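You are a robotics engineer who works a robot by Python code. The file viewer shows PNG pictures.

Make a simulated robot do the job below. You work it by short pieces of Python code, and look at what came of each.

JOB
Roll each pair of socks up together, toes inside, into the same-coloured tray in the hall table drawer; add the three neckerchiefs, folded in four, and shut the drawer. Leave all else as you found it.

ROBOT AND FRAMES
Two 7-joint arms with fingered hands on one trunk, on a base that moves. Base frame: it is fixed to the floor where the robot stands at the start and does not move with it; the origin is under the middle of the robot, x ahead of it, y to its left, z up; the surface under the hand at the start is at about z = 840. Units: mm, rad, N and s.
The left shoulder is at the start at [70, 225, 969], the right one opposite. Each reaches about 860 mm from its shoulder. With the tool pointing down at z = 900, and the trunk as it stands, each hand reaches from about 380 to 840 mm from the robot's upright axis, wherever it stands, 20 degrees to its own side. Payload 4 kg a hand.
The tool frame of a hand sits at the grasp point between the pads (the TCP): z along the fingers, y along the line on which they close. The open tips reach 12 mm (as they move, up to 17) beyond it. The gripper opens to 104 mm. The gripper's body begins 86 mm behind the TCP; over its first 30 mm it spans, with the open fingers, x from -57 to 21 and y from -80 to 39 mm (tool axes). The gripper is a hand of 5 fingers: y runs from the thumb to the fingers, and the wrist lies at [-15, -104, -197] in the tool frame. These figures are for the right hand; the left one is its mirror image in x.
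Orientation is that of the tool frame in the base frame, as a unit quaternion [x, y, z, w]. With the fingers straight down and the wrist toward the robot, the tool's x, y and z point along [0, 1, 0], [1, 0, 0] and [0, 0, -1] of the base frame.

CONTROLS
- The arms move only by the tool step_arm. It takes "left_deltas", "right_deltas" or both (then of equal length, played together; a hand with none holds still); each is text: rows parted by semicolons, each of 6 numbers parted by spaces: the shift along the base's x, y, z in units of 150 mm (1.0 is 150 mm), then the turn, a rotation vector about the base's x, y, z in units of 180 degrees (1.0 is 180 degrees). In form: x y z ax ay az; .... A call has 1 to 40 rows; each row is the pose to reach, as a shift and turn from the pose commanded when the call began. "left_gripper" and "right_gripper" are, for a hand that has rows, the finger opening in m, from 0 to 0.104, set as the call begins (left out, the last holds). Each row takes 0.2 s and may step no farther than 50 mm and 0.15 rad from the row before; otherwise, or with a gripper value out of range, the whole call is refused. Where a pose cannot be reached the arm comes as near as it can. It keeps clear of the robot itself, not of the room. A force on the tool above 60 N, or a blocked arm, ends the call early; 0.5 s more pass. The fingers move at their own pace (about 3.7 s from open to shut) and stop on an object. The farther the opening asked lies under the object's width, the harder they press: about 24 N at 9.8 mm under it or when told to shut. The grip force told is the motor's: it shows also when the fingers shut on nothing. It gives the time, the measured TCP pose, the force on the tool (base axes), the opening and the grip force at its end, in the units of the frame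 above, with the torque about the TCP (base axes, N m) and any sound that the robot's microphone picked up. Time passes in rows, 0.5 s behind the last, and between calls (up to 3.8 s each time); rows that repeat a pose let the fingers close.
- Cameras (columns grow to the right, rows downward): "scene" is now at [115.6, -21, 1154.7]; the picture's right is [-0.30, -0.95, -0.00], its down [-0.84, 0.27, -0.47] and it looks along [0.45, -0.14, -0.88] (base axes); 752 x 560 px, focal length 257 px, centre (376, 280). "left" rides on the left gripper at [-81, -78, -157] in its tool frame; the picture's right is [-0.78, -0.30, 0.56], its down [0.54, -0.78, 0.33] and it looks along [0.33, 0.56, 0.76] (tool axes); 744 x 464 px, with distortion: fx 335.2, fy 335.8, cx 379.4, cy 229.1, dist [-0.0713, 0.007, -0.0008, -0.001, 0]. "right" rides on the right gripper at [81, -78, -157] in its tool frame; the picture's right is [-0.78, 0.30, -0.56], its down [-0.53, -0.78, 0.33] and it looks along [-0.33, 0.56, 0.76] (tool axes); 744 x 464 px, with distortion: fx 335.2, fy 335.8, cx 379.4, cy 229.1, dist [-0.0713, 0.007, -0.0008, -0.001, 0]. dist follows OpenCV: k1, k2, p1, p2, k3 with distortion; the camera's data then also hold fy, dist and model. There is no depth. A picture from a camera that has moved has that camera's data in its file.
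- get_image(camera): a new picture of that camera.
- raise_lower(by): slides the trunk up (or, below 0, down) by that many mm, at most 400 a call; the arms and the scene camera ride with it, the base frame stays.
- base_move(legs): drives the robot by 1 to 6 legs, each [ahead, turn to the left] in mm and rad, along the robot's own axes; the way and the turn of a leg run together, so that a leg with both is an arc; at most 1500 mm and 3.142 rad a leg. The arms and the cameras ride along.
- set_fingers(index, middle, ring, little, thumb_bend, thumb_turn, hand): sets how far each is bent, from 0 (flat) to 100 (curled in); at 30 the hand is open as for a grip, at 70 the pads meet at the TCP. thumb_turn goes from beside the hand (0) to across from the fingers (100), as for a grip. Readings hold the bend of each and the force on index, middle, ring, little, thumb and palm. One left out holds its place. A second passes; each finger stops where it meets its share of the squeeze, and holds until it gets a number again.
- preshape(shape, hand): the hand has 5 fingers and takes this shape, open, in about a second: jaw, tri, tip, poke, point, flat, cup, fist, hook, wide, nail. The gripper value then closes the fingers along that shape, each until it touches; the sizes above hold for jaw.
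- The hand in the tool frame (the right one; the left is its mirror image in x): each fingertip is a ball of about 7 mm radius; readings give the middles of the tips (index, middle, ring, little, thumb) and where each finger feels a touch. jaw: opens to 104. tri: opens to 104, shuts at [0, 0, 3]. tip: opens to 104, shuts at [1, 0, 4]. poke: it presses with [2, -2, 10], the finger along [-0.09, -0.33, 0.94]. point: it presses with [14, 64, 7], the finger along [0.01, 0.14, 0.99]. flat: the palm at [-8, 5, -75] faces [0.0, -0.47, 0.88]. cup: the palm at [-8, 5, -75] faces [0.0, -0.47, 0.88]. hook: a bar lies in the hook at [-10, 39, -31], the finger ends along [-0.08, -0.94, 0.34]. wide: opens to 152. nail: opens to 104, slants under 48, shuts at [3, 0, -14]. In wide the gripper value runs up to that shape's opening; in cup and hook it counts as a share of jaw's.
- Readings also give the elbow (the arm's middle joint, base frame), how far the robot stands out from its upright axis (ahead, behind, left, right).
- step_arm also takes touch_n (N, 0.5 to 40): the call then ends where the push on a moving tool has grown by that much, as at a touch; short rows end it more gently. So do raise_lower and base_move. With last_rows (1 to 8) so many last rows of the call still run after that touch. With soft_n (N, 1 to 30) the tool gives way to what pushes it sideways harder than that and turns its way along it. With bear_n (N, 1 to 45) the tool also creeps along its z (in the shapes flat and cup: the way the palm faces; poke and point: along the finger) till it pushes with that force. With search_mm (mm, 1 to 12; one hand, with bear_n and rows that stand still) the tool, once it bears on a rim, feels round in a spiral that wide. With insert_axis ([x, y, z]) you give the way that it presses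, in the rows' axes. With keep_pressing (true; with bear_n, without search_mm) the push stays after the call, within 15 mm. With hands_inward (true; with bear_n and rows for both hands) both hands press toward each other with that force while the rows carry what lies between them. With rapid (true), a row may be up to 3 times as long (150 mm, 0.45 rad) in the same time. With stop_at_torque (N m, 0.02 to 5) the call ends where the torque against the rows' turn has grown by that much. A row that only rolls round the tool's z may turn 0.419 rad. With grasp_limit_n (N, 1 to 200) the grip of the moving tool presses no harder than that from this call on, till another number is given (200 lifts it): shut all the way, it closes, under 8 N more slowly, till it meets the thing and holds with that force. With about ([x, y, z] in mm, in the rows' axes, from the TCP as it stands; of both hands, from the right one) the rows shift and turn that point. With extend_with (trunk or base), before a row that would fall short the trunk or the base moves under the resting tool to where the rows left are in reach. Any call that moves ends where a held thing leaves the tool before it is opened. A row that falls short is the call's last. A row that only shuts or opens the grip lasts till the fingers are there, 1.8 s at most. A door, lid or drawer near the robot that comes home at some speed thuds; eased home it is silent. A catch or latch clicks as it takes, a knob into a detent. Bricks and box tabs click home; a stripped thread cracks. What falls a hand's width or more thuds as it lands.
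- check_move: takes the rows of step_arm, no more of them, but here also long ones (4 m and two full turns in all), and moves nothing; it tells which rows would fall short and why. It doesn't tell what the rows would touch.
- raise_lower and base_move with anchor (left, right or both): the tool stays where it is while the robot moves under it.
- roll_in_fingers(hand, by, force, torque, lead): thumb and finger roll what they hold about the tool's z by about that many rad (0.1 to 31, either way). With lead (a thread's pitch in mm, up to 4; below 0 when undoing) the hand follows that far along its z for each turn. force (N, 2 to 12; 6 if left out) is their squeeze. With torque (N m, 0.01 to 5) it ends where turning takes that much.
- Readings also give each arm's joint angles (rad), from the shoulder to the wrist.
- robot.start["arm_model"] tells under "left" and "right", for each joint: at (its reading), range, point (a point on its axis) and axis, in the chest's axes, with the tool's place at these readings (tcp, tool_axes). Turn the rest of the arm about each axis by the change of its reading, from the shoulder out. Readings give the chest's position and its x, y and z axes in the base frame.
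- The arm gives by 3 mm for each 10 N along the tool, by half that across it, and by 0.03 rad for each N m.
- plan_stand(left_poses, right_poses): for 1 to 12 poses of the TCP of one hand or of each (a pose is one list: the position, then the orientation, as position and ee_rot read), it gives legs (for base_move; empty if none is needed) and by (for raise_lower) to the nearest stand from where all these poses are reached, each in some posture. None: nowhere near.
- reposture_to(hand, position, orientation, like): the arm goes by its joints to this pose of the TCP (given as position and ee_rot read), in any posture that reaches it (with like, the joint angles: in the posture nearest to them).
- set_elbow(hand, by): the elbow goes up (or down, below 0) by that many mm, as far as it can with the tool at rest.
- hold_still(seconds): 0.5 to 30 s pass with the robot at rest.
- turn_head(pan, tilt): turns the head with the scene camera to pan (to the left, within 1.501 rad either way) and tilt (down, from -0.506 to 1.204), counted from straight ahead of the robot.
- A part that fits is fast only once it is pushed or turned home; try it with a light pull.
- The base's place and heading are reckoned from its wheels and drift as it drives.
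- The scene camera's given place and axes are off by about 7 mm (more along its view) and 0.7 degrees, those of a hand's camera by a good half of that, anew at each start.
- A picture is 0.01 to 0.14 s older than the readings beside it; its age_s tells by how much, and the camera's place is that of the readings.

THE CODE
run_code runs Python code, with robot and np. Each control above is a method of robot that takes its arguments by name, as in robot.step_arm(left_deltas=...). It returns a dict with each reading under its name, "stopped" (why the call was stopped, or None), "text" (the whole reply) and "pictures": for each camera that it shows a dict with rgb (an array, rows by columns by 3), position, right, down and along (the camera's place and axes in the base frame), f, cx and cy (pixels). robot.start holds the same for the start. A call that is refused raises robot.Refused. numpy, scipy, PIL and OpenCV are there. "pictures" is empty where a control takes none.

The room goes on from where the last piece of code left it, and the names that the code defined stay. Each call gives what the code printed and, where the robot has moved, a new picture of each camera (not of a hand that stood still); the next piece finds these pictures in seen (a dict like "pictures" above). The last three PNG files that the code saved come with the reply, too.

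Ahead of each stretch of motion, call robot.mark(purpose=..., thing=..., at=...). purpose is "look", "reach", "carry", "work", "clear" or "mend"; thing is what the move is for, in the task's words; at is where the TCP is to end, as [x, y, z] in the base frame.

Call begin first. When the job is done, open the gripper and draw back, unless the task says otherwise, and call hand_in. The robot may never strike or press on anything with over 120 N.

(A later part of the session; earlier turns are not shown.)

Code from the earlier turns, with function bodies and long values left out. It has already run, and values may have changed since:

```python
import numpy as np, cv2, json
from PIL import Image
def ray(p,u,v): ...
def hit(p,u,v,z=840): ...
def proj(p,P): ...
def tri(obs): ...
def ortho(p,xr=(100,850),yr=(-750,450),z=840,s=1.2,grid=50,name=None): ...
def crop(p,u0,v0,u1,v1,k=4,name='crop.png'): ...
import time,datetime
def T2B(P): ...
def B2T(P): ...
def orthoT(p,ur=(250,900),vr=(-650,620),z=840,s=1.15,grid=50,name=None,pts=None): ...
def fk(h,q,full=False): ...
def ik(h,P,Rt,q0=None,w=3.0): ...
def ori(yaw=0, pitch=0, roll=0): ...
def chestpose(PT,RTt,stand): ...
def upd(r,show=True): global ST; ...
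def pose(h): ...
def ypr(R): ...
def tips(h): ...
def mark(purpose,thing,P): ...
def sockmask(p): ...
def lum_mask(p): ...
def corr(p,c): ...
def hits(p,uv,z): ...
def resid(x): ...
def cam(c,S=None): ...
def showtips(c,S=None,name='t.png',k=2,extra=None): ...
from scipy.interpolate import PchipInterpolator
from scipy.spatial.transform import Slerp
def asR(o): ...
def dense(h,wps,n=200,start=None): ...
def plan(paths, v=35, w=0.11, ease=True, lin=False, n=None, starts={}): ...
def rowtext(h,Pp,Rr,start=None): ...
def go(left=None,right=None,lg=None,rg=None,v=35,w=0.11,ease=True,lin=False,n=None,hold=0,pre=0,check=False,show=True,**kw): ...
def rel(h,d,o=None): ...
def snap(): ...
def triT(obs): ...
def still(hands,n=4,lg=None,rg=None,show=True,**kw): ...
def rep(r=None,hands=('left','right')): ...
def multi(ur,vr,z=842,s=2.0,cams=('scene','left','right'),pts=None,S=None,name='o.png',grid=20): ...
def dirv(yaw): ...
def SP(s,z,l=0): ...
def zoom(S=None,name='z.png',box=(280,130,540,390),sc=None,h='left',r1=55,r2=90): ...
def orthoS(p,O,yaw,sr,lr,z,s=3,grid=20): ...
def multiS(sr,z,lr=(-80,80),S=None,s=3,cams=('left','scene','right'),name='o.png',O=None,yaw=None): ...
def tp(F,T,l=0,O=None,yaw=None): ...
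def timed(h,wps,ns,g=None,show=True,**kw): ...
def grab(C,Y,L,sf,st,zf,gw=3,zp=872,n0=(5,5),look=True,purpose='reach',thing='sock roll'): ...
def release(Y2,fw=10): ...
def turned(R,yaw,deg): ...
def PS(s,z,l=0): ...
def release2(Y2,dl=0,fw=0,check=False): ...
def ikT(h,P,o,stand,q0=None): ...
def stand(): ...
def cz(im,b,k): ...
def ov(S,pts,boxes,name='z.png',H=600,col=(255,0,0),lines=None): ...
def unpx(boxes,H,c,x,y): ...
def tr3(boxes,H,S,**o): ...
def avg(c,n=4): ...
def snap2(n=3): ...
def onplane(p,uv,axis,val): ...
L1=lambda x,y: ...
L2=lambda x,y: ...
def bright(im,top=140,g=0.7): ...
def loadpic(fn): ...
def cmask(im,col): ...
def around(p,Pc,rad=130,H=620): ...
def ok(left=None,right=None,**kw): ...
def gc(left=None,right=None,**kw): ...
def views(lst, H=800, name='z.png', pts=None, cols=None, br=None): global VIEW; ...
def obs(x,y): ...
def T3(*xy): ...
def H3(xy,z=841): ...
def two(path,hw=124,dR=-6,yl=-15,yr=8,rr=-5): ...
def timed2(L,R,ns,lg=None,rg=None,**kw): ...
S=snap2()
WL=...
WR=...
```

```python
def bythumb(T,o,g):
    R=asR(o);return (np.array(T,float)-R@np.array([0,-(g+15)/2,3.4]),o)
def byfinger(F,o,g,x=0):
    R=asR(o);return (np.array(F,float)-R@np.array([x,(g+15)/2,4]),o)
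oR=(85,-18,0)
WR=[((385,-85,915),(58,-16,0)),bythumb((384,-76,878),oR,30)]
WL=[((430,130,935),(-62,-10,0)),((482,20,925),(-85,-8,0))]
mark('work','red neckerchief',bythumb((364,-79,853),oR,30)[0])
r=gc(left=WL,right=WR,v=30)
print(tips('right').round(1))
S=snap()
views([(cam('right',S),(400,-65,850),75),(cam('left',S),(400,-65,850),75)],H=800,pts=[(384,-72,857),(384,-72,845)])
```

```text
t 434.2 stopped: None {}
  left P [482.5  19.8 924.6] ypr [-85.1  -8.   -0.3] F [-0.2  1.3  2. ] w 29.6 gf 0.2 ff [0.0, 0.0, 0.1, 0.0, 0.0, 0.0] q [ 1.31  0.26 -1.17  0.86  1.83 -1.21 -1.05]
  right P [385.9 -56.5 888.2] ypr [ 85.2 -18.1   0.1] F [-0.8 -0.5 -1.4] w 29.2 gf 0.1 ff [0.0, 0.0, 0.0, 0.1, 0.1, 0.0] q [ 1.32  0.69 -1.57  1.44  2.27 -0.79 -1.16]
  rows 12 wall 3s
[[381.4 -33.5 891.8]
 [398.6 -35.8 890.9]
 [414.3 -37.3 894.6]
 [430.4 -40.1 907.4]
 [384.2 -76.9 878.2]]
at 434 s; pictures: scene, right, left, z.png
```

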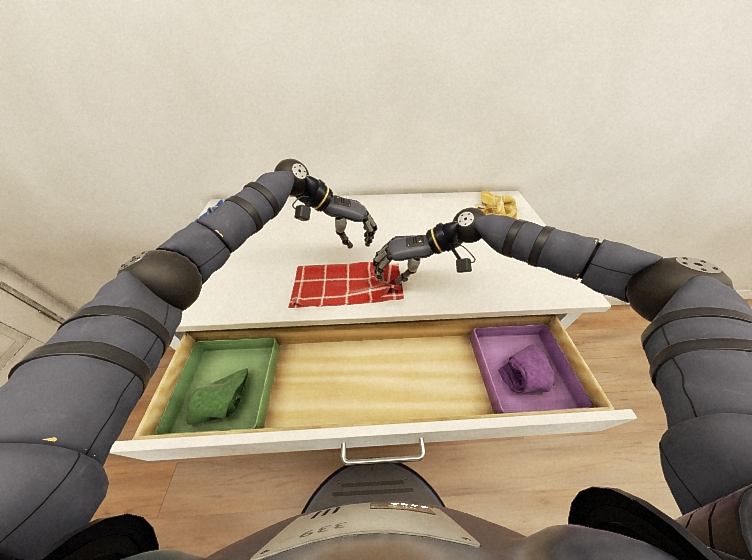

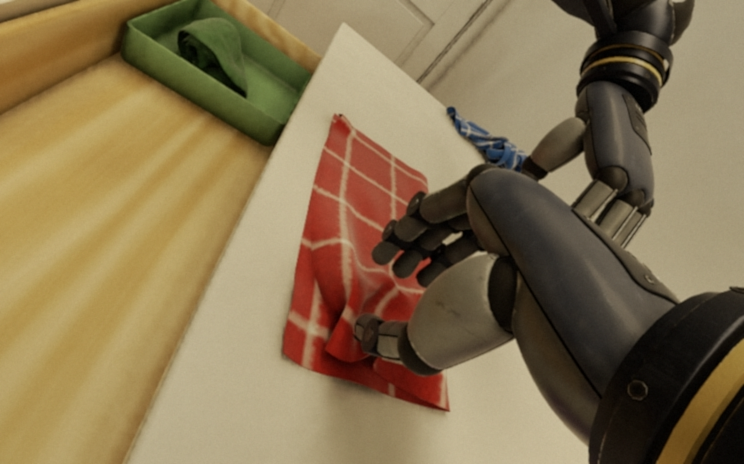

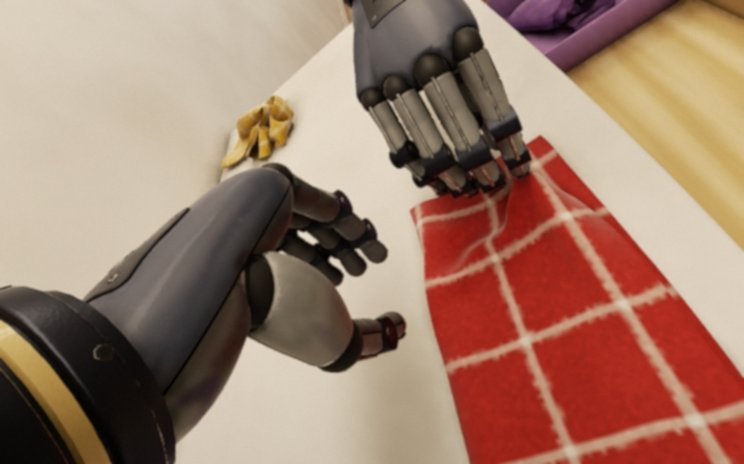

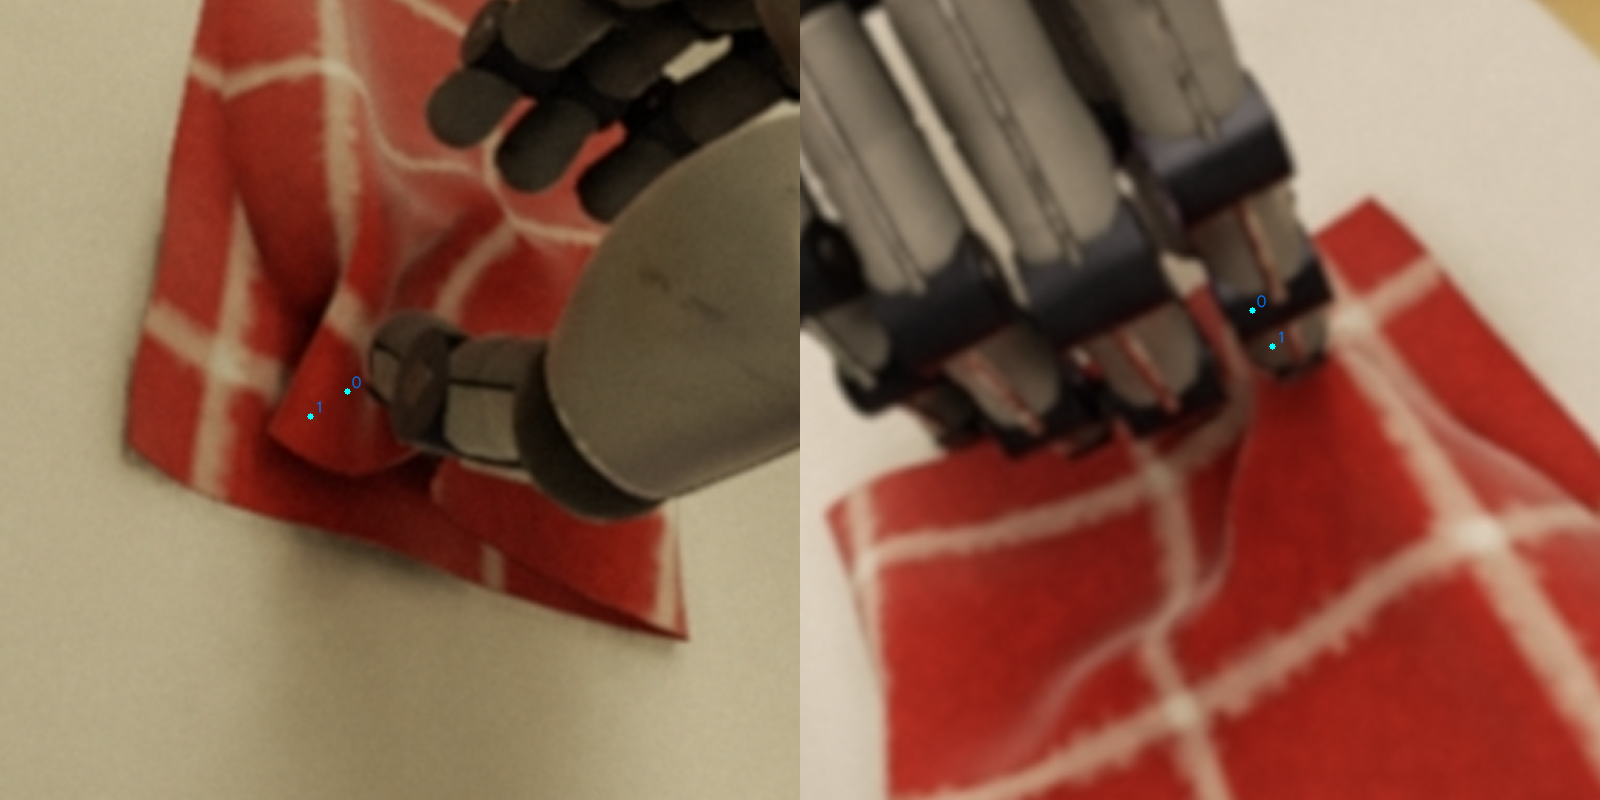

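```python
r=timed2(None,[bythumb((383,-74,864),oR,30),bythumb((382,-72,853),oR,30)],[2,2])
r=go(right=[bythumb((364,-77,853),oR,30)],n=5,ease=False,lin=True,bear_n=3)
print(tips('right').round(1))
S=snap()
views([(cam('right',S),(400,-65,850),75),(cam('scene',S),(410,-50,850),100)],H=800)
```

```text
t 435.4 stopped: None {}
  right P [383.7 -51.  862.5] ypr [ 84.8 -18.1  -0.3] F [-1.8  0.8 -1.1] w 29.2 gf 0.1 ff [0.0, 0.0, 0.0, 0.0, 0.1, 0.0] q [ 1.28  0.67 -1.59  1.43  2.27 -0.74 -1.2 ]
  wall 5s
t 436.9 stopped: None {}
  right P [366.4 -55.1 860.1] ypr [ 85.  -18.1   0.1] F [1.4 1.1 3.1] w 28.1 gf 0.1 ff [0.0, 0.1, 0.0, 0.0, 0.1, 0.0] q [ 1.27  0.71 -1.59  1.5   2.25 -0.72 -1.18]
  rows 5 wall 8s
[[361.9 -32.1 863.7]
 [379.1 -34.5 862.8]
 [394.8 -36.  866.6]
 [410.9 -38.9 879.3]
 [365.6 -74.2 850.8]]
at 437 s; pictures: scene, right, z.png
```

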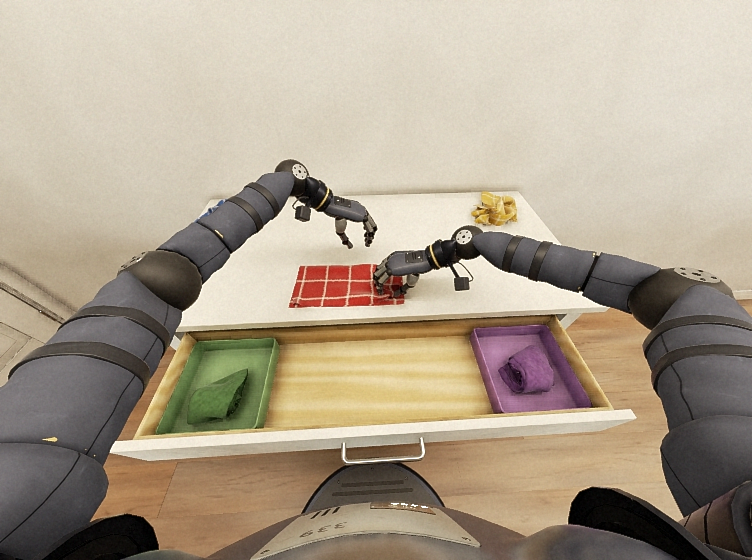

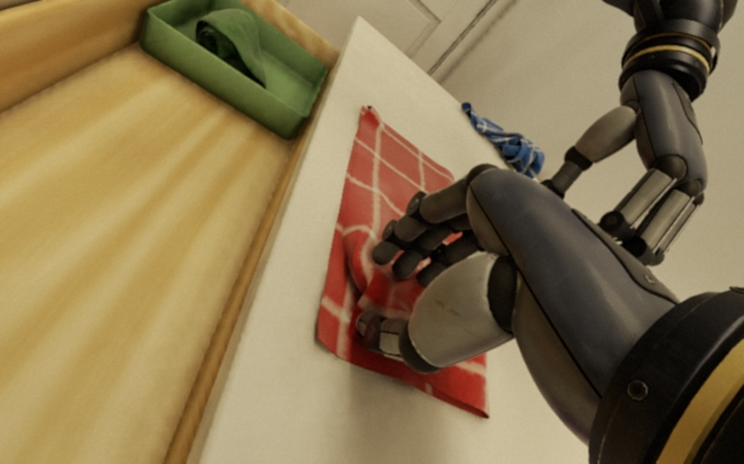

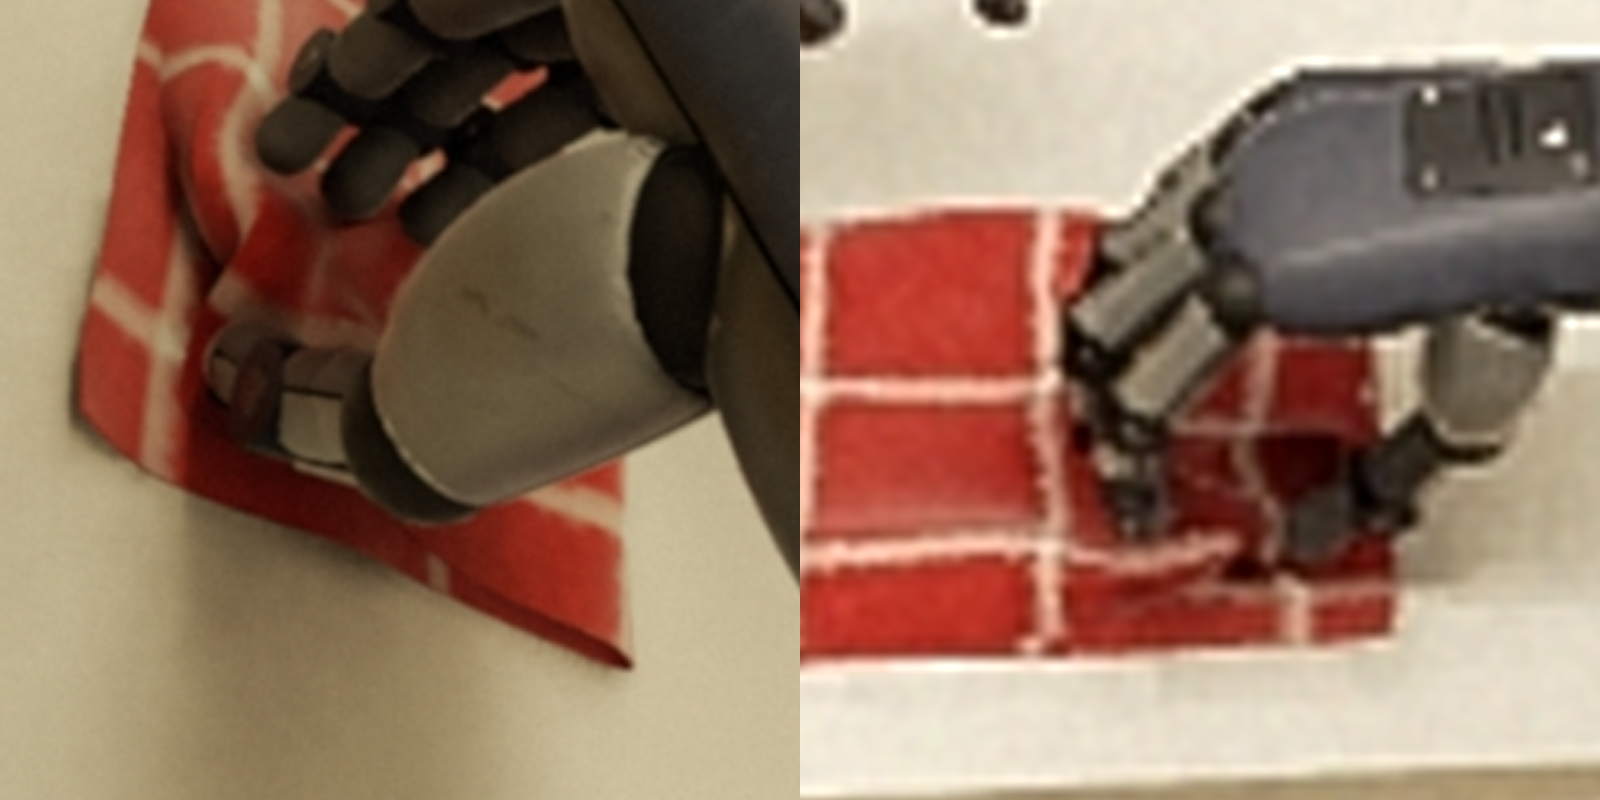

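```python
S=snap2()
multi((310,520),(-130,60),z=844,s=3.3,S=S)
```

```text
at 437 s; pictures: o.png
```

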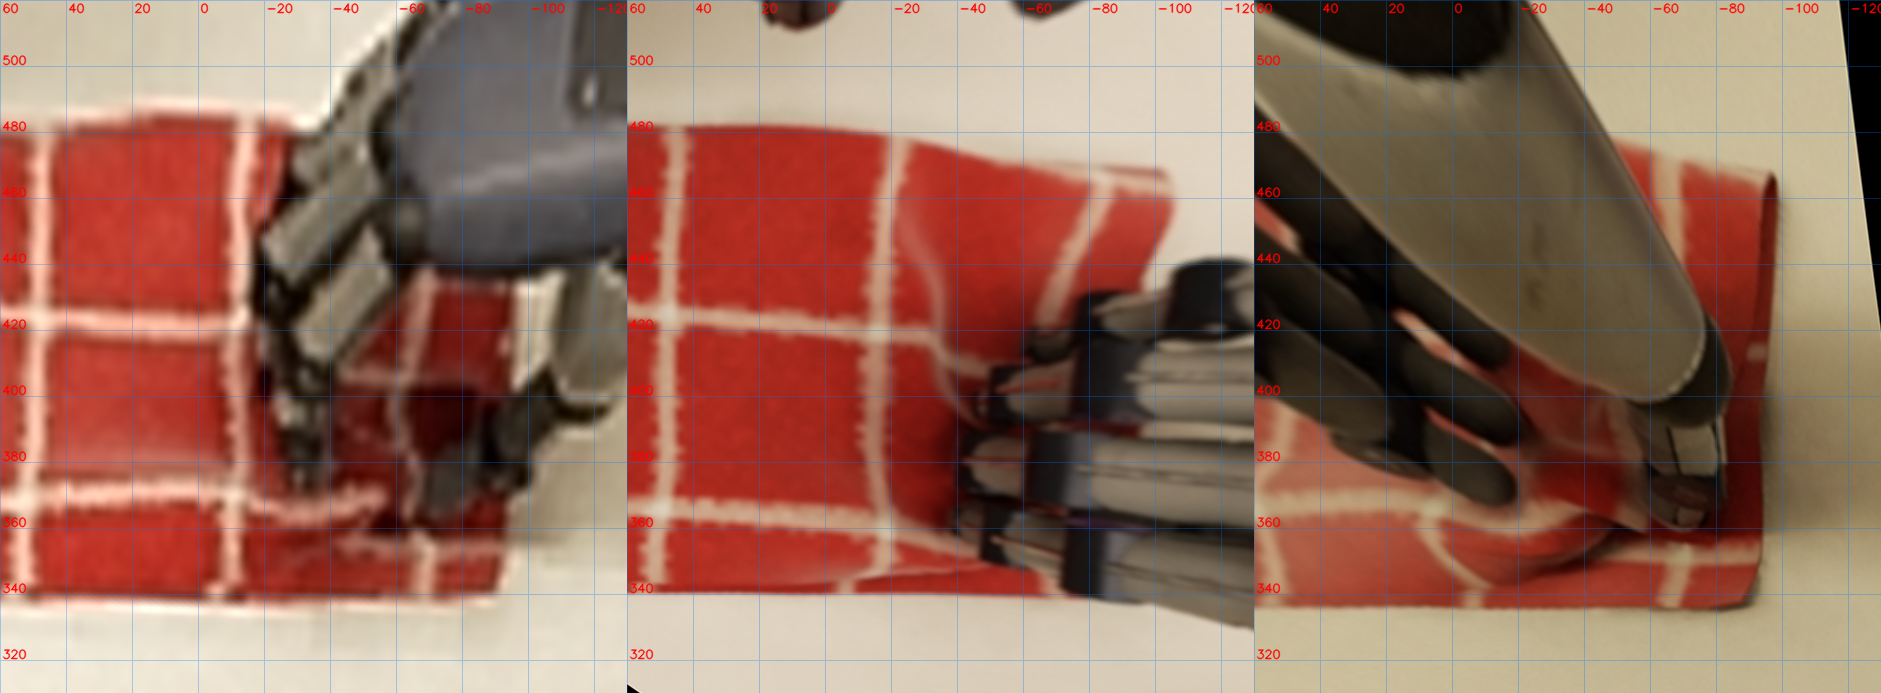

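```python
WR=[((362,-62,872),(88,-8,0)),((360,-70,868),(90,0,0)),((360,-70,855),(90,0,0))]
WL=[((470,-35,900),(-88,-4,0)),((459,-72,872),(-90,0,0)),((458,-72,855),(-90,0,0))]
mark('reach','red neckerchief',WR[-1][0])
r=timed2(WL,WR,[3,3,2])
S=snap()
r=go(left=[((458,-58,853),None)],right=[((360,-56,853),None)],n=7,ease=False,lin=True,lg=0,rg=0,bear_n=4)
mark('work','red neckerchief',(360,177,865))
r=gc(left=[((459,-52,880),(-90,0,0)),((461,-38,910),(-90,0,0))],right=[((359,-50,880),(90,0,0)),((358,-36,910),(90,0,0))],v=12)
S2=snap()
views([(cam('right',S),(390,-65,850),75),(cam('right',S2),(400,-40,885),85),(cam('scene',S2),(410,-20,880),110)],H=660)
```

```text
t 439.1 stopped: None {}
  left P [458.1 -71.5 855.1] ypr [-89.9   0.1   0.1] F [-0.2  1.   2.5] w 29.6 gf 0.1 ff [0.1, 0.1, 0.0, 0.0, 0.0, 0.0] q [ 1.29 -0.02 -1.3   0.64  1.73 -1.15 -1.07]
  right P [359.7 -70.1 853.9] ypr [90.2 -0.  -0.2] F [-1.8  0.1  0.2] w 30.0 gf 0.0 ff [0.1, 0.0, 0.1, 0.0, 0.0, 0.1] q [ 1.48  0.62 -1.78  1.5   2.03 -0.84 -0.94]
  wall 12s
t 441.1 stopped: None {}
  left P [456.9 -59.4 852.9] ypr [-89.9  -0.1   0.1] F [-1.3  1.   5.1] w 0.0 gf 24.0 ff [0.0, 0.0, 0.1, 0.0, 0.1, 0.0] q [ 1.27  0.02 -1.29  0.69  1.73 -1.15 -1.06]
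  right P [359.8 -56.8 852.9] ypr [90.2  0.1 -0.2] F [-1.  -2.   2.9] w 0.0 gf 24.2 ff [0.1, 0.0, 0.0, 0.0, 0.0, 0.1] q [ 1.47  0.59 -1.78  1.5   2.02 -0.83 -0.91]
  rows 7 wall 15s
t 443.1 stopped: None {}
  left P [461.7 -37.4 907.6] ypr [-89.9   0.1  -0. ] F [-0.9 -0.6 -1. ] w 0.0 gf 23.5 ff [0.0, 0.0, 0.1, 0.0, 0.0, 0.0] q [ 1.34  0.1  -1.25  0.8   1.73 -1.23 -0.99]
  right P [358.2 -35.3 906.9] ypr [90.1  0.1  0.2] F [-2.5 -2.5 -3. ] w 0.0 gf 23.5 ff [0.0, 0.1, 0.0, 0.1, 0.0, 0.0] q [ 1.58  0.56 -1.77  1.53  2.04 -0.88 -0.81]
  rows 7 wall 16s
at 443 s; pictures: scene, right, left, z.png
```

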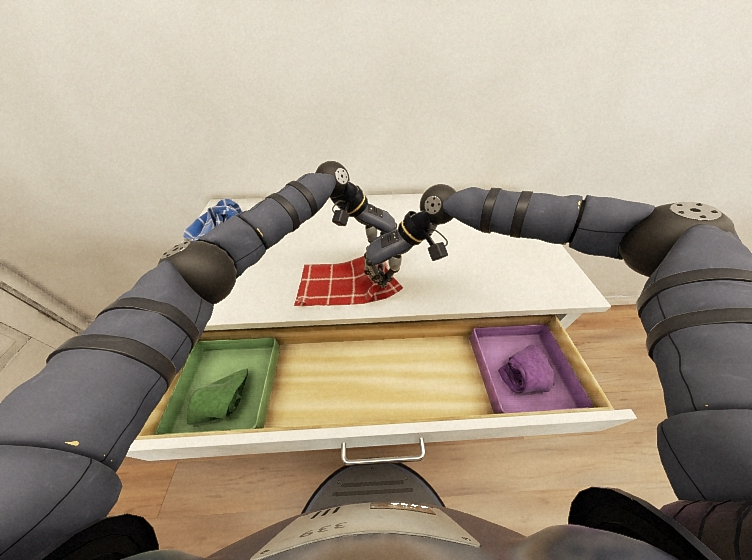

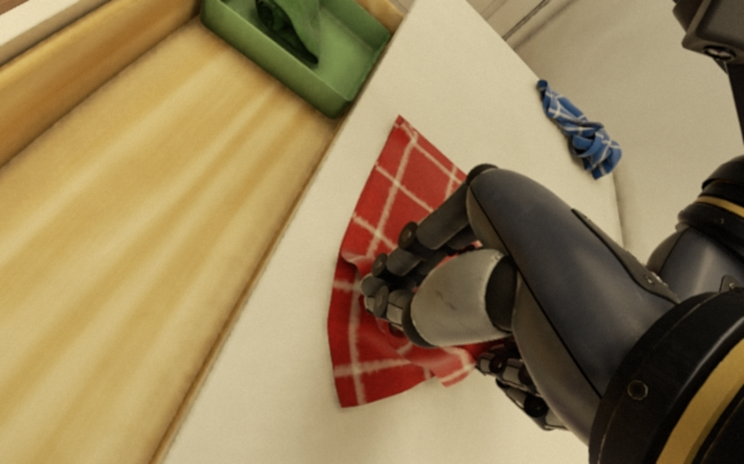

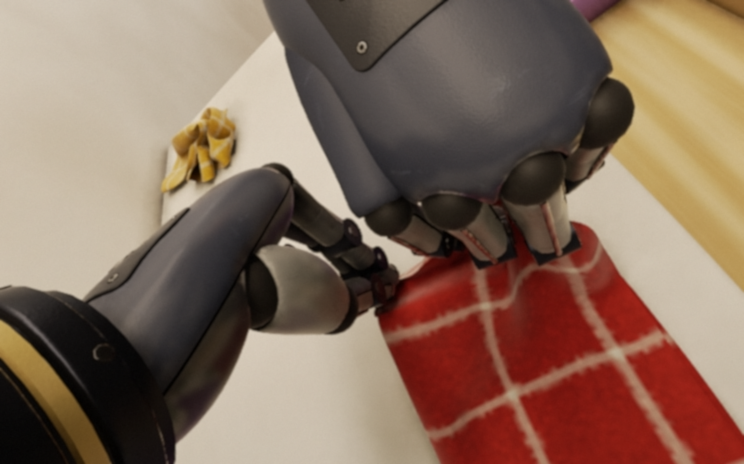

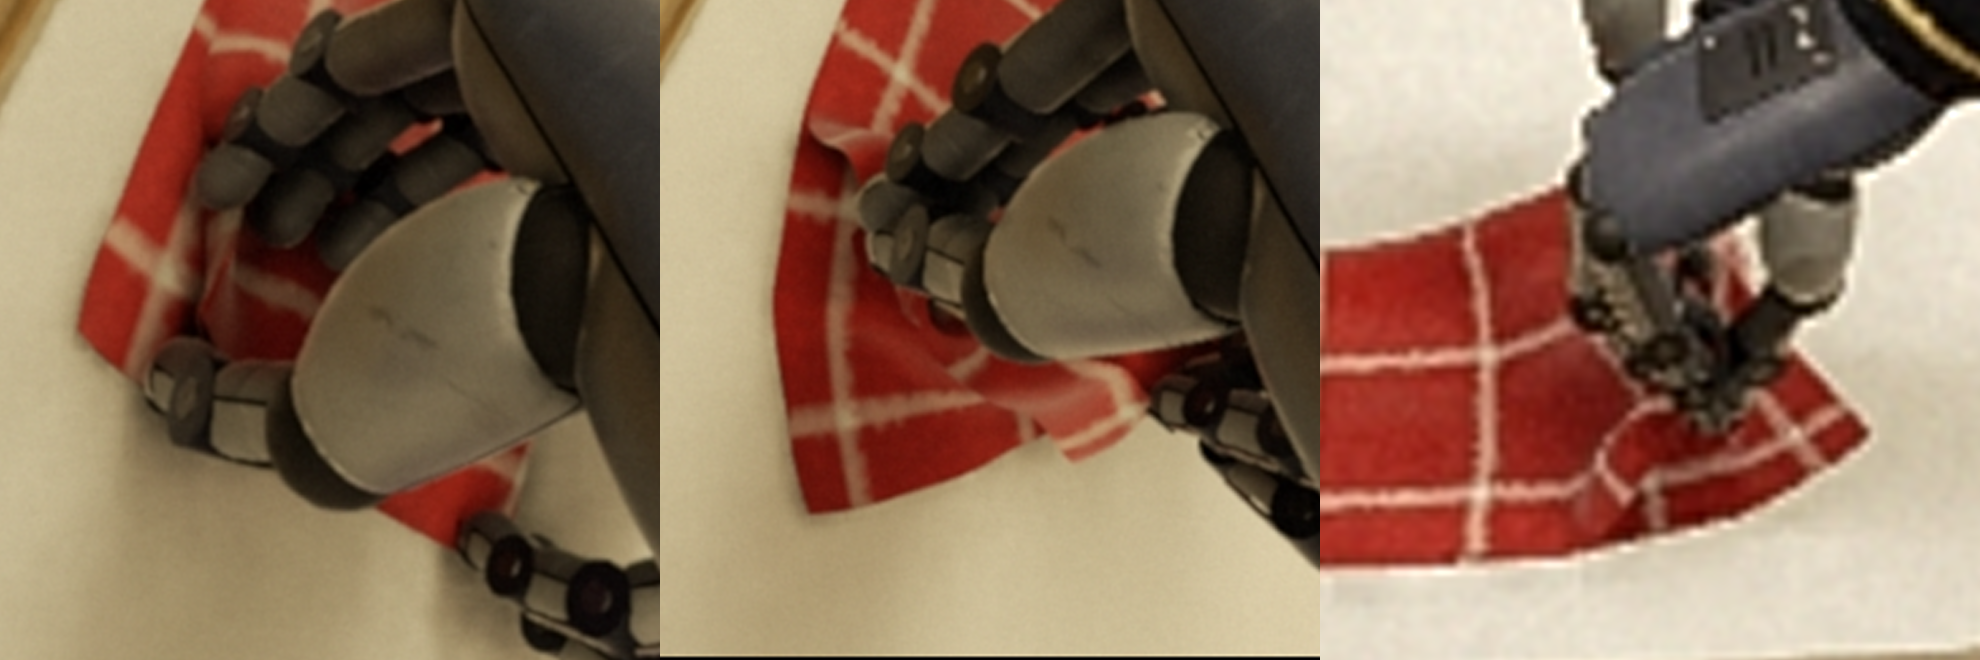

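```python
mark('mend','red neckerchief',(352,-66,866))
r=gc(left=[((458,-56,875),(-90,0,0)),((457,-66,858),(-90,0,0))],right=[((355,-56,875),(90,0,0)),((352,-66,859),(90,0,0))],v=12)
r=timed2(None,[((352,-66,862),(90,0,0)),((350,-66,880),(90,0,0))],[4,4],rg=44)
S=snap2()
multi((310,500),(-130,40),z=844,s=3.7,S=S)
views([(cam('right',S),(375,-65,850),75),(cam('scene',S),(400,-50,850),100)],H=800)
```

```text
t 444.9 stopped: None {}
  left P [457.  -66.1 858.7] ypr [-89.9   0.1  -0. ] F [1.3 0.6 1.9] w 0.0 gf 23.7 ff [0.0, 0.0, 0.0, 0.0, 0.1, 0.0] q [ 1.28  0.   -1.26  0.68  1.69 -1.17 -1.05]
  right P [351.9 -66.1 859.4] ypr [89.6  0.1  0.2] F [ 0.1  0.3 -0.9] w 0.0 gf 24.2 ff [0.0, 0.0, 0.1, 0.0, 0.0, 0.0] q [ 1.48  0.63 -1.78  1.55  2.   -0.83 -0.88]
  rows 7 wall 16s
t 447.1 stopped: None {}
  right P [349.6 -66.2 879.5] ypr [90.1 -0.2 -0.1] F [-3.2  0.7 -1.4] w 42.5 gf 0.0 ff [0.0, 0.0, 0.0, 0.0, 0.0, 0.1] q [ 1.53  0.64 -1.79  1.57  2.04 -0.84 -0.88]
  wall 17s
at 447 s; pictures: scene, right, left, o.png, z.png
```

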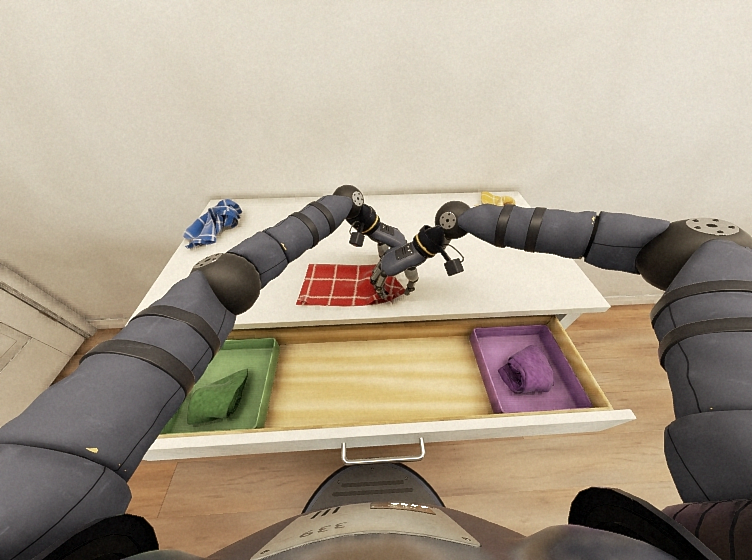

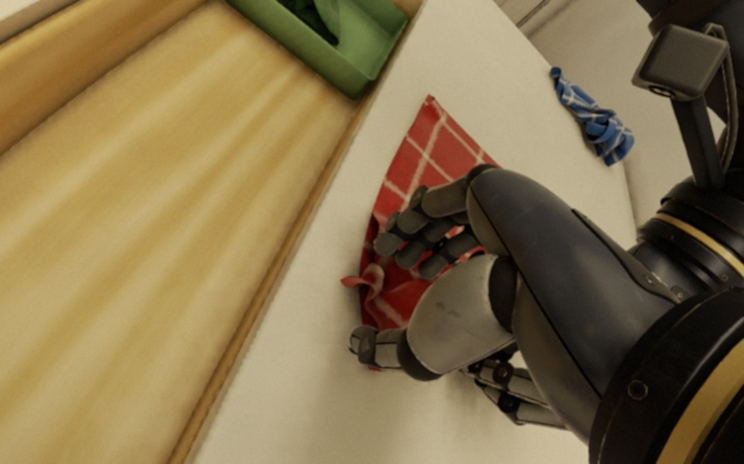

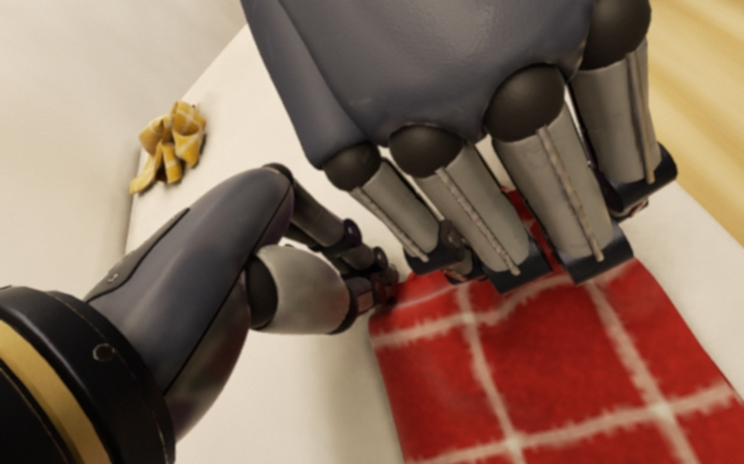

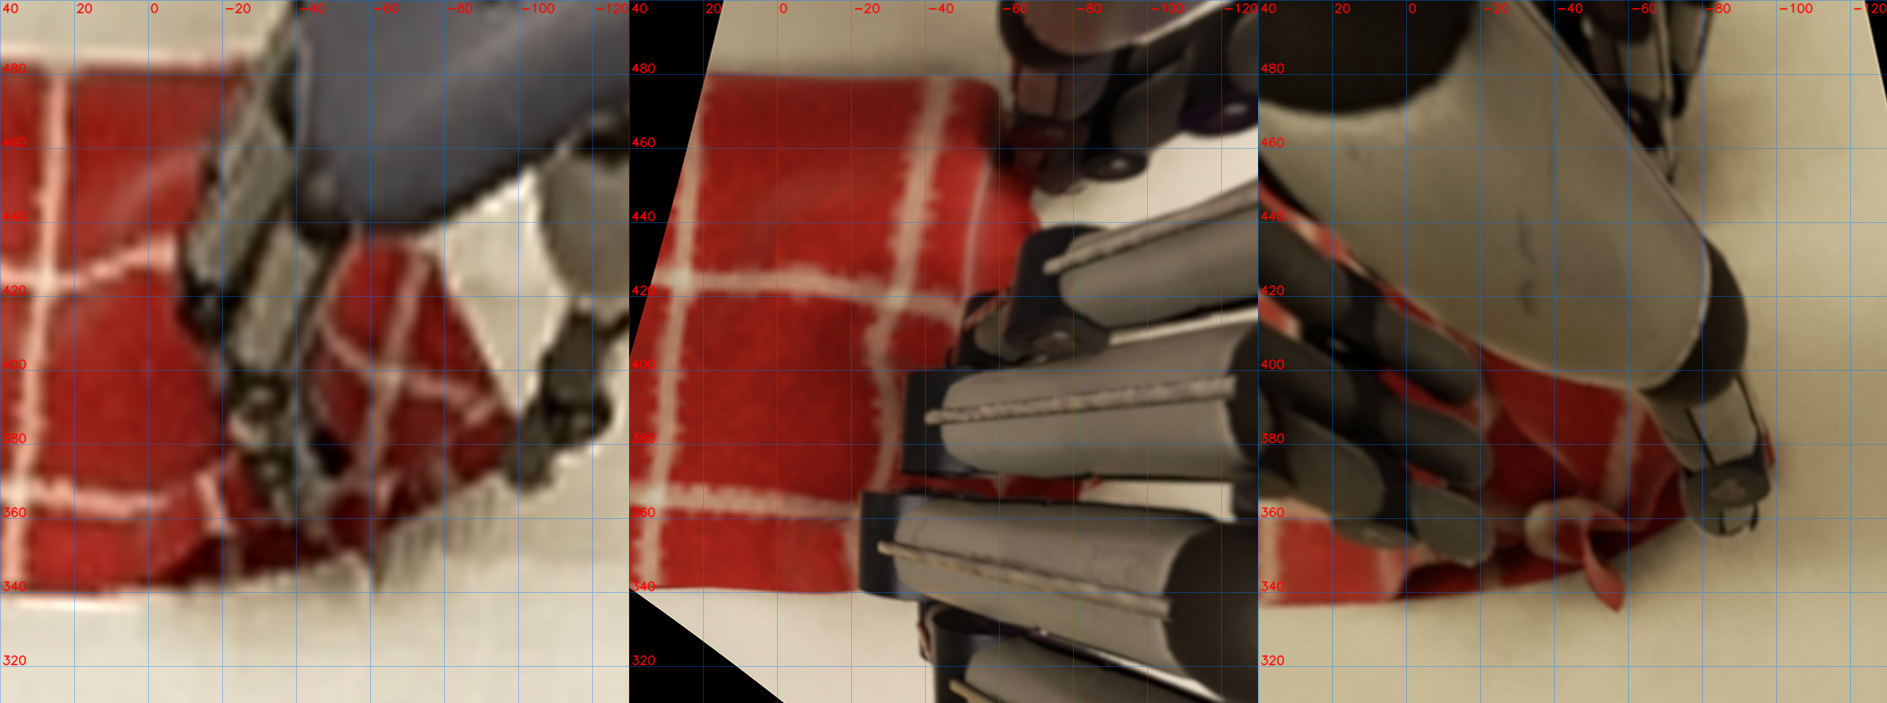

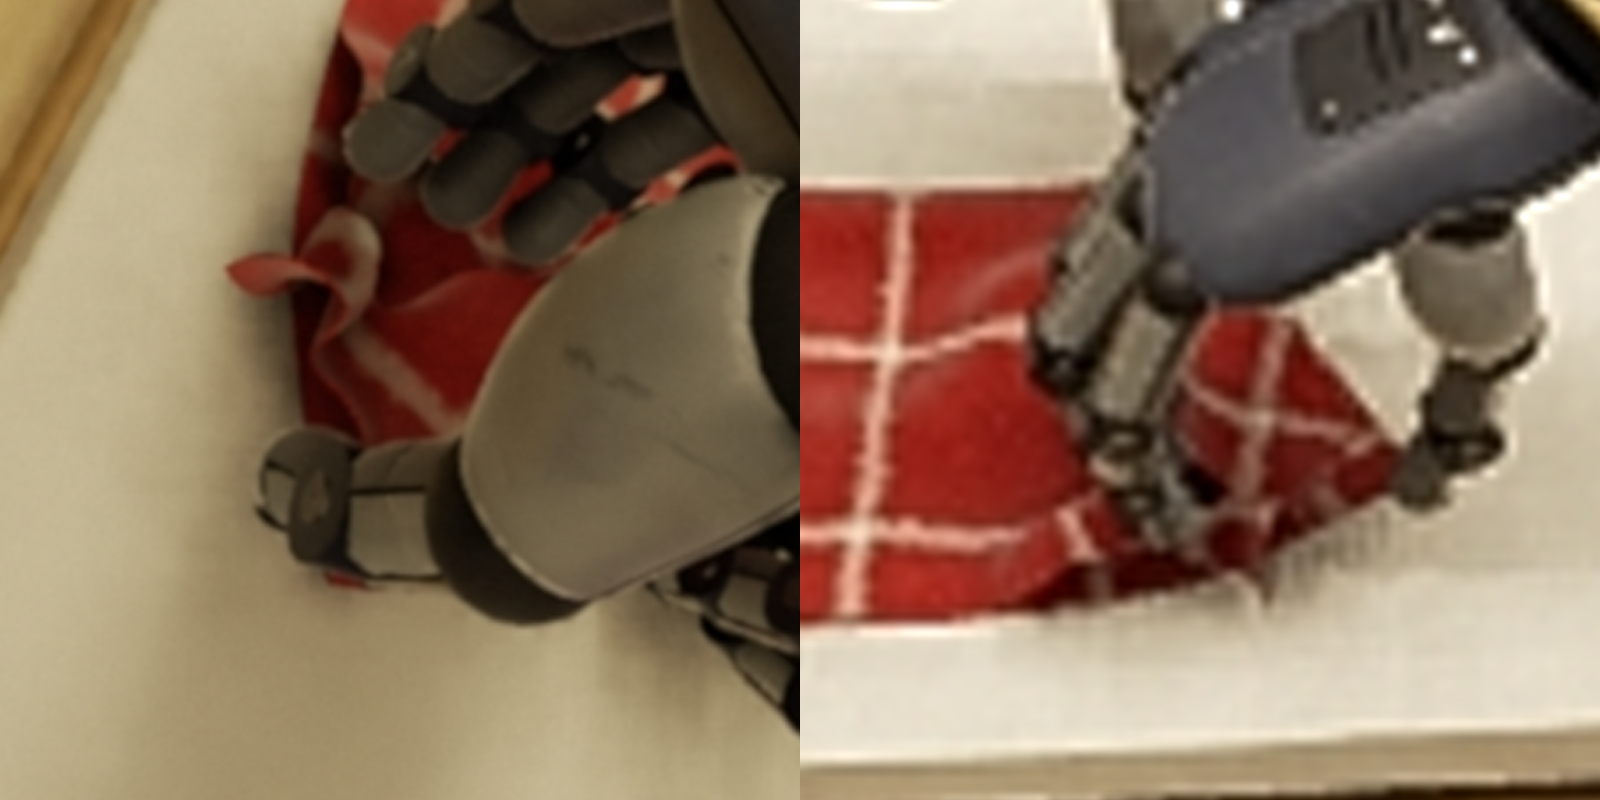

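```python
mark('mend','red neckerchief',(470,-20,930))
r=go(left=[((457,-68,854),None)],n=1,ease=False)
r=go(left=[((457,-88,853),None)],n=8,ease=False,lin=True,lg=44,bear_n=3)
r=timed2([((460,-85,885),(-90,0,0)),((485,-10,935),(-85,-8,0))],[((350,-80,900),(88,-4,0)),((350,-150,925),(75,-12,0))],[3,4])
S=snap2()
multi((300,520),(-160,200),z=844,s=1.8,S=S)
views([(cam('right',S),(400,-65,850),95),(cam('scene',S),(400,-50,850),110),(cam('left',S),(400,-65,850),95)],H=660)
```

```text
t 447.7 stopped: None {}
  left P [456.7 -67.6 853.7] ypr [-89.9   0.1  -0. ] F [0.4 0.5 1.2] w 0.0 gf 24.6 ff [0.0, 0.0, 0.0, 0.1, 0.0, 0.0] q [ 1.28 -0.   -1.29  0.67  1.72 -1.15 -1.06]
  rows 1 wall 5s
t 449.7 stopped: None {'left_touch': [[-10.2, 30.2, 11.8], [7.2, 27.1, 11.9], None, None, None]}
  left P [457.3 -87.9 852.2] ypr [-89.9   0.1   0.1] F [-0.1  1.7  2.8] w 44.1 gf 0.0 ff [0.5, 0.4, 0.0, 0.0, 0.0, 0.0] q [ 1.28 -0.08 -1.28  0.57  1.71 -1.14 -1.08]
  rows 8 wall 18s
t 451.7 stopped: None {}
  left P [484.6 -10.3 934.1] ypr [-85.1  -8.3   0.1] F [-0.5 -0.5 -0.4] w 43.7 gf 0.1 ff [0.0, 0.1, 0.1, 0.0, 0.0, 0.0] q [ 1.38  0.2  -1.29  0.81  1.93 -1.14 -1.04]
  right P [ 349.9 -150.3  925. ] ypr [ 75.  -12.1   0. ] F [-1.1  0.3 -0.9] w 42.5 gf 0.1 ff [0.0, 0.0, 0.0, 0.1, 0.0, 0.0] q [ 1.49  1.   -1.69  1.74  2.14 -0.74 -0.89]
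  wall 6s
at 452 s; pictures: scene, right, left, o.png, z.png
```

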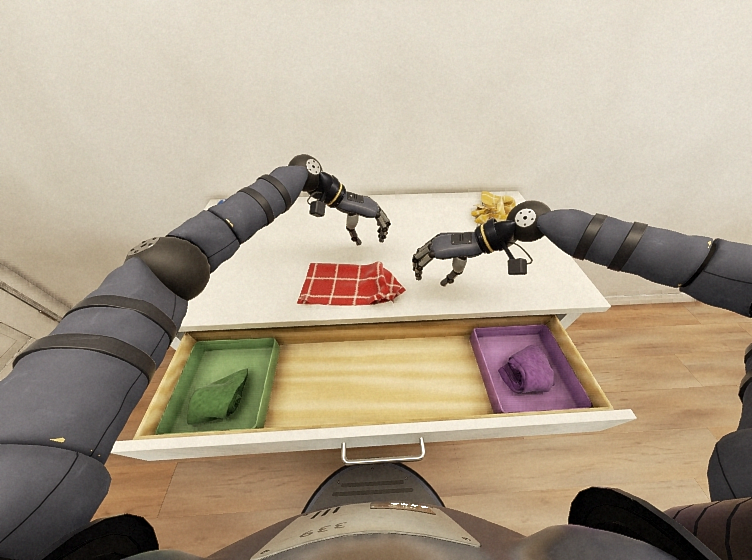

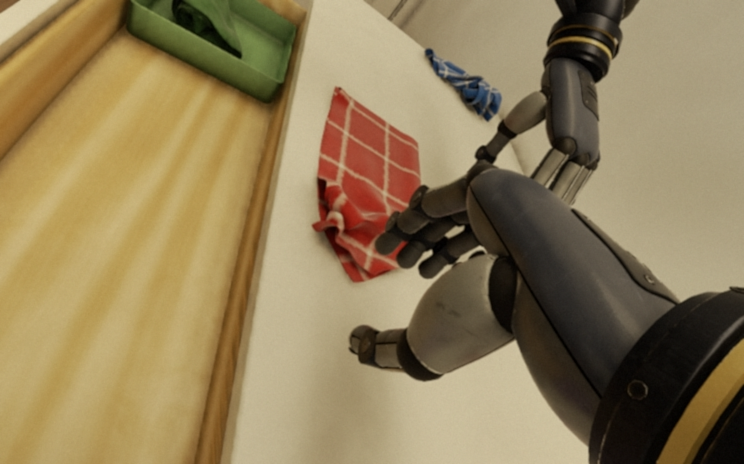

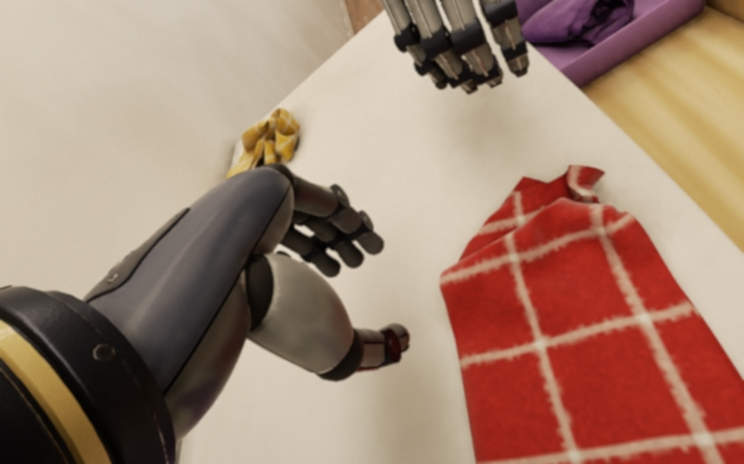

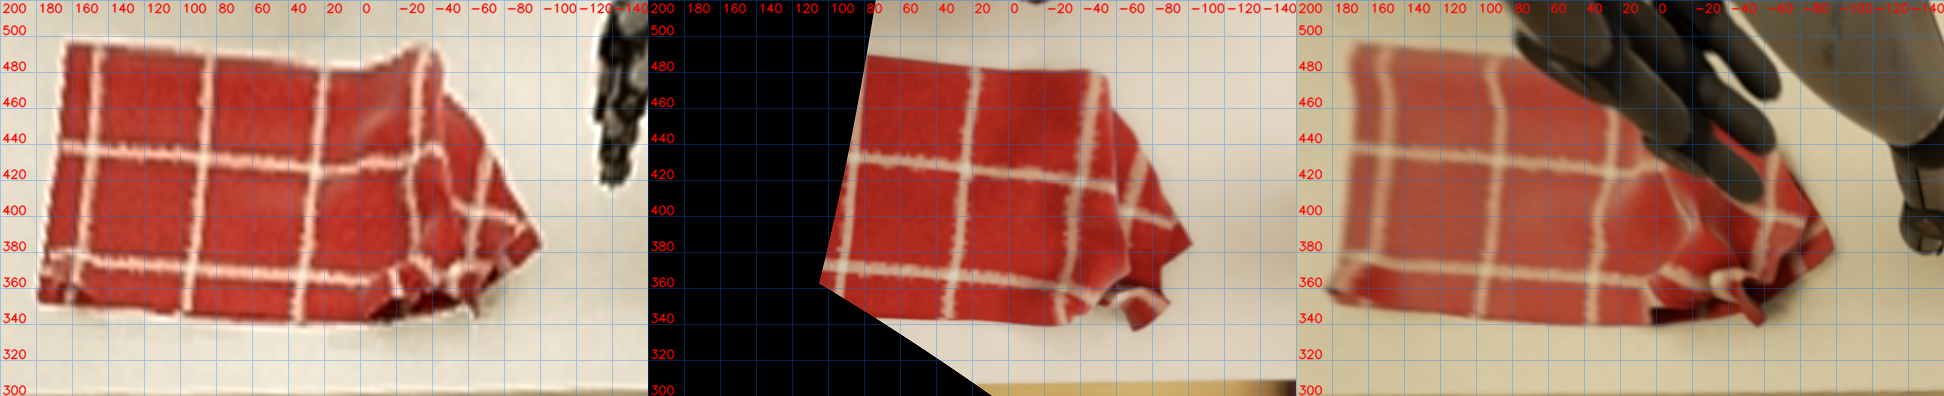

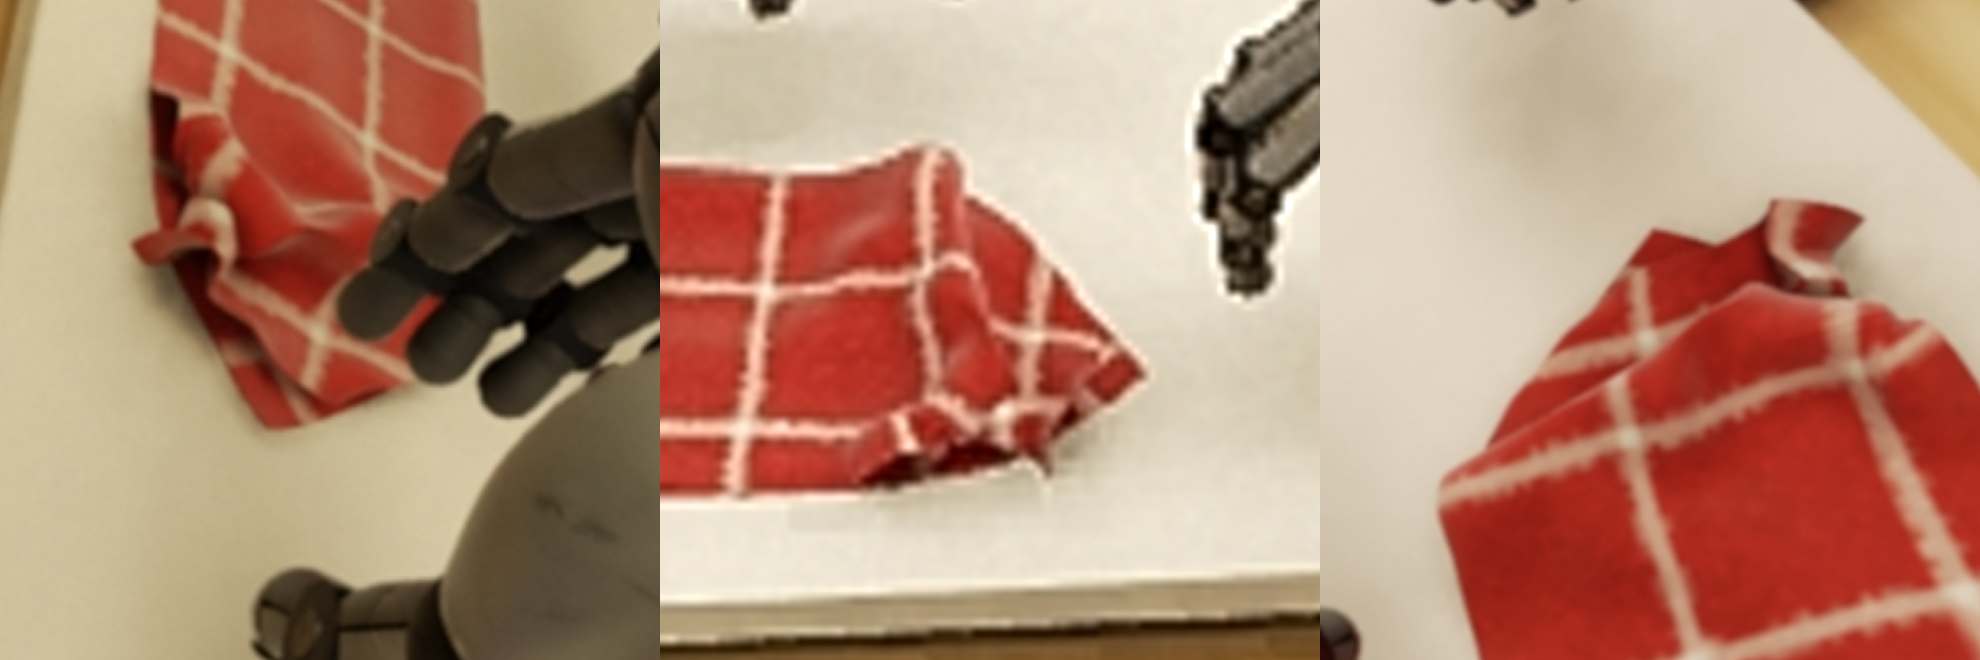

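```python
SA=S
mark('mend','red neckerchief',(360,172,856))
r=gc(left=[((430,100,925),(-70,-8,0)),((368,185,900),(-55,-5,0))],lg=22,v=30)
S=snap2()
views([(cam('right',S),(352,-55,852),45),(cam('scene',S),(352,-55,852),55),(cam('left',SA),(352,-55,852),45),(cam('left',S),(360,168,848),45),(cam('scene',SA),(360,168,848),55),(cam('right',S),(360,168,848),55)],H=640,cols=3)
```

```text
t 454.0 stopped: None {}
  left P [367.5 185.1 899.5] ypr [-55.   -4.9  -0.2] F [-0.3 -0.3  1.4] w 20.7 gf 0.1 ff [0.0, 0.0, 0.0, 0.1, 0.1, 0.0] q [ 1.28  1.01 -1.44  1.81  1.56 -0.78 -0.24]
  rows 10 wall 3s
at 454 s; pictures: scene, left, z.png
```

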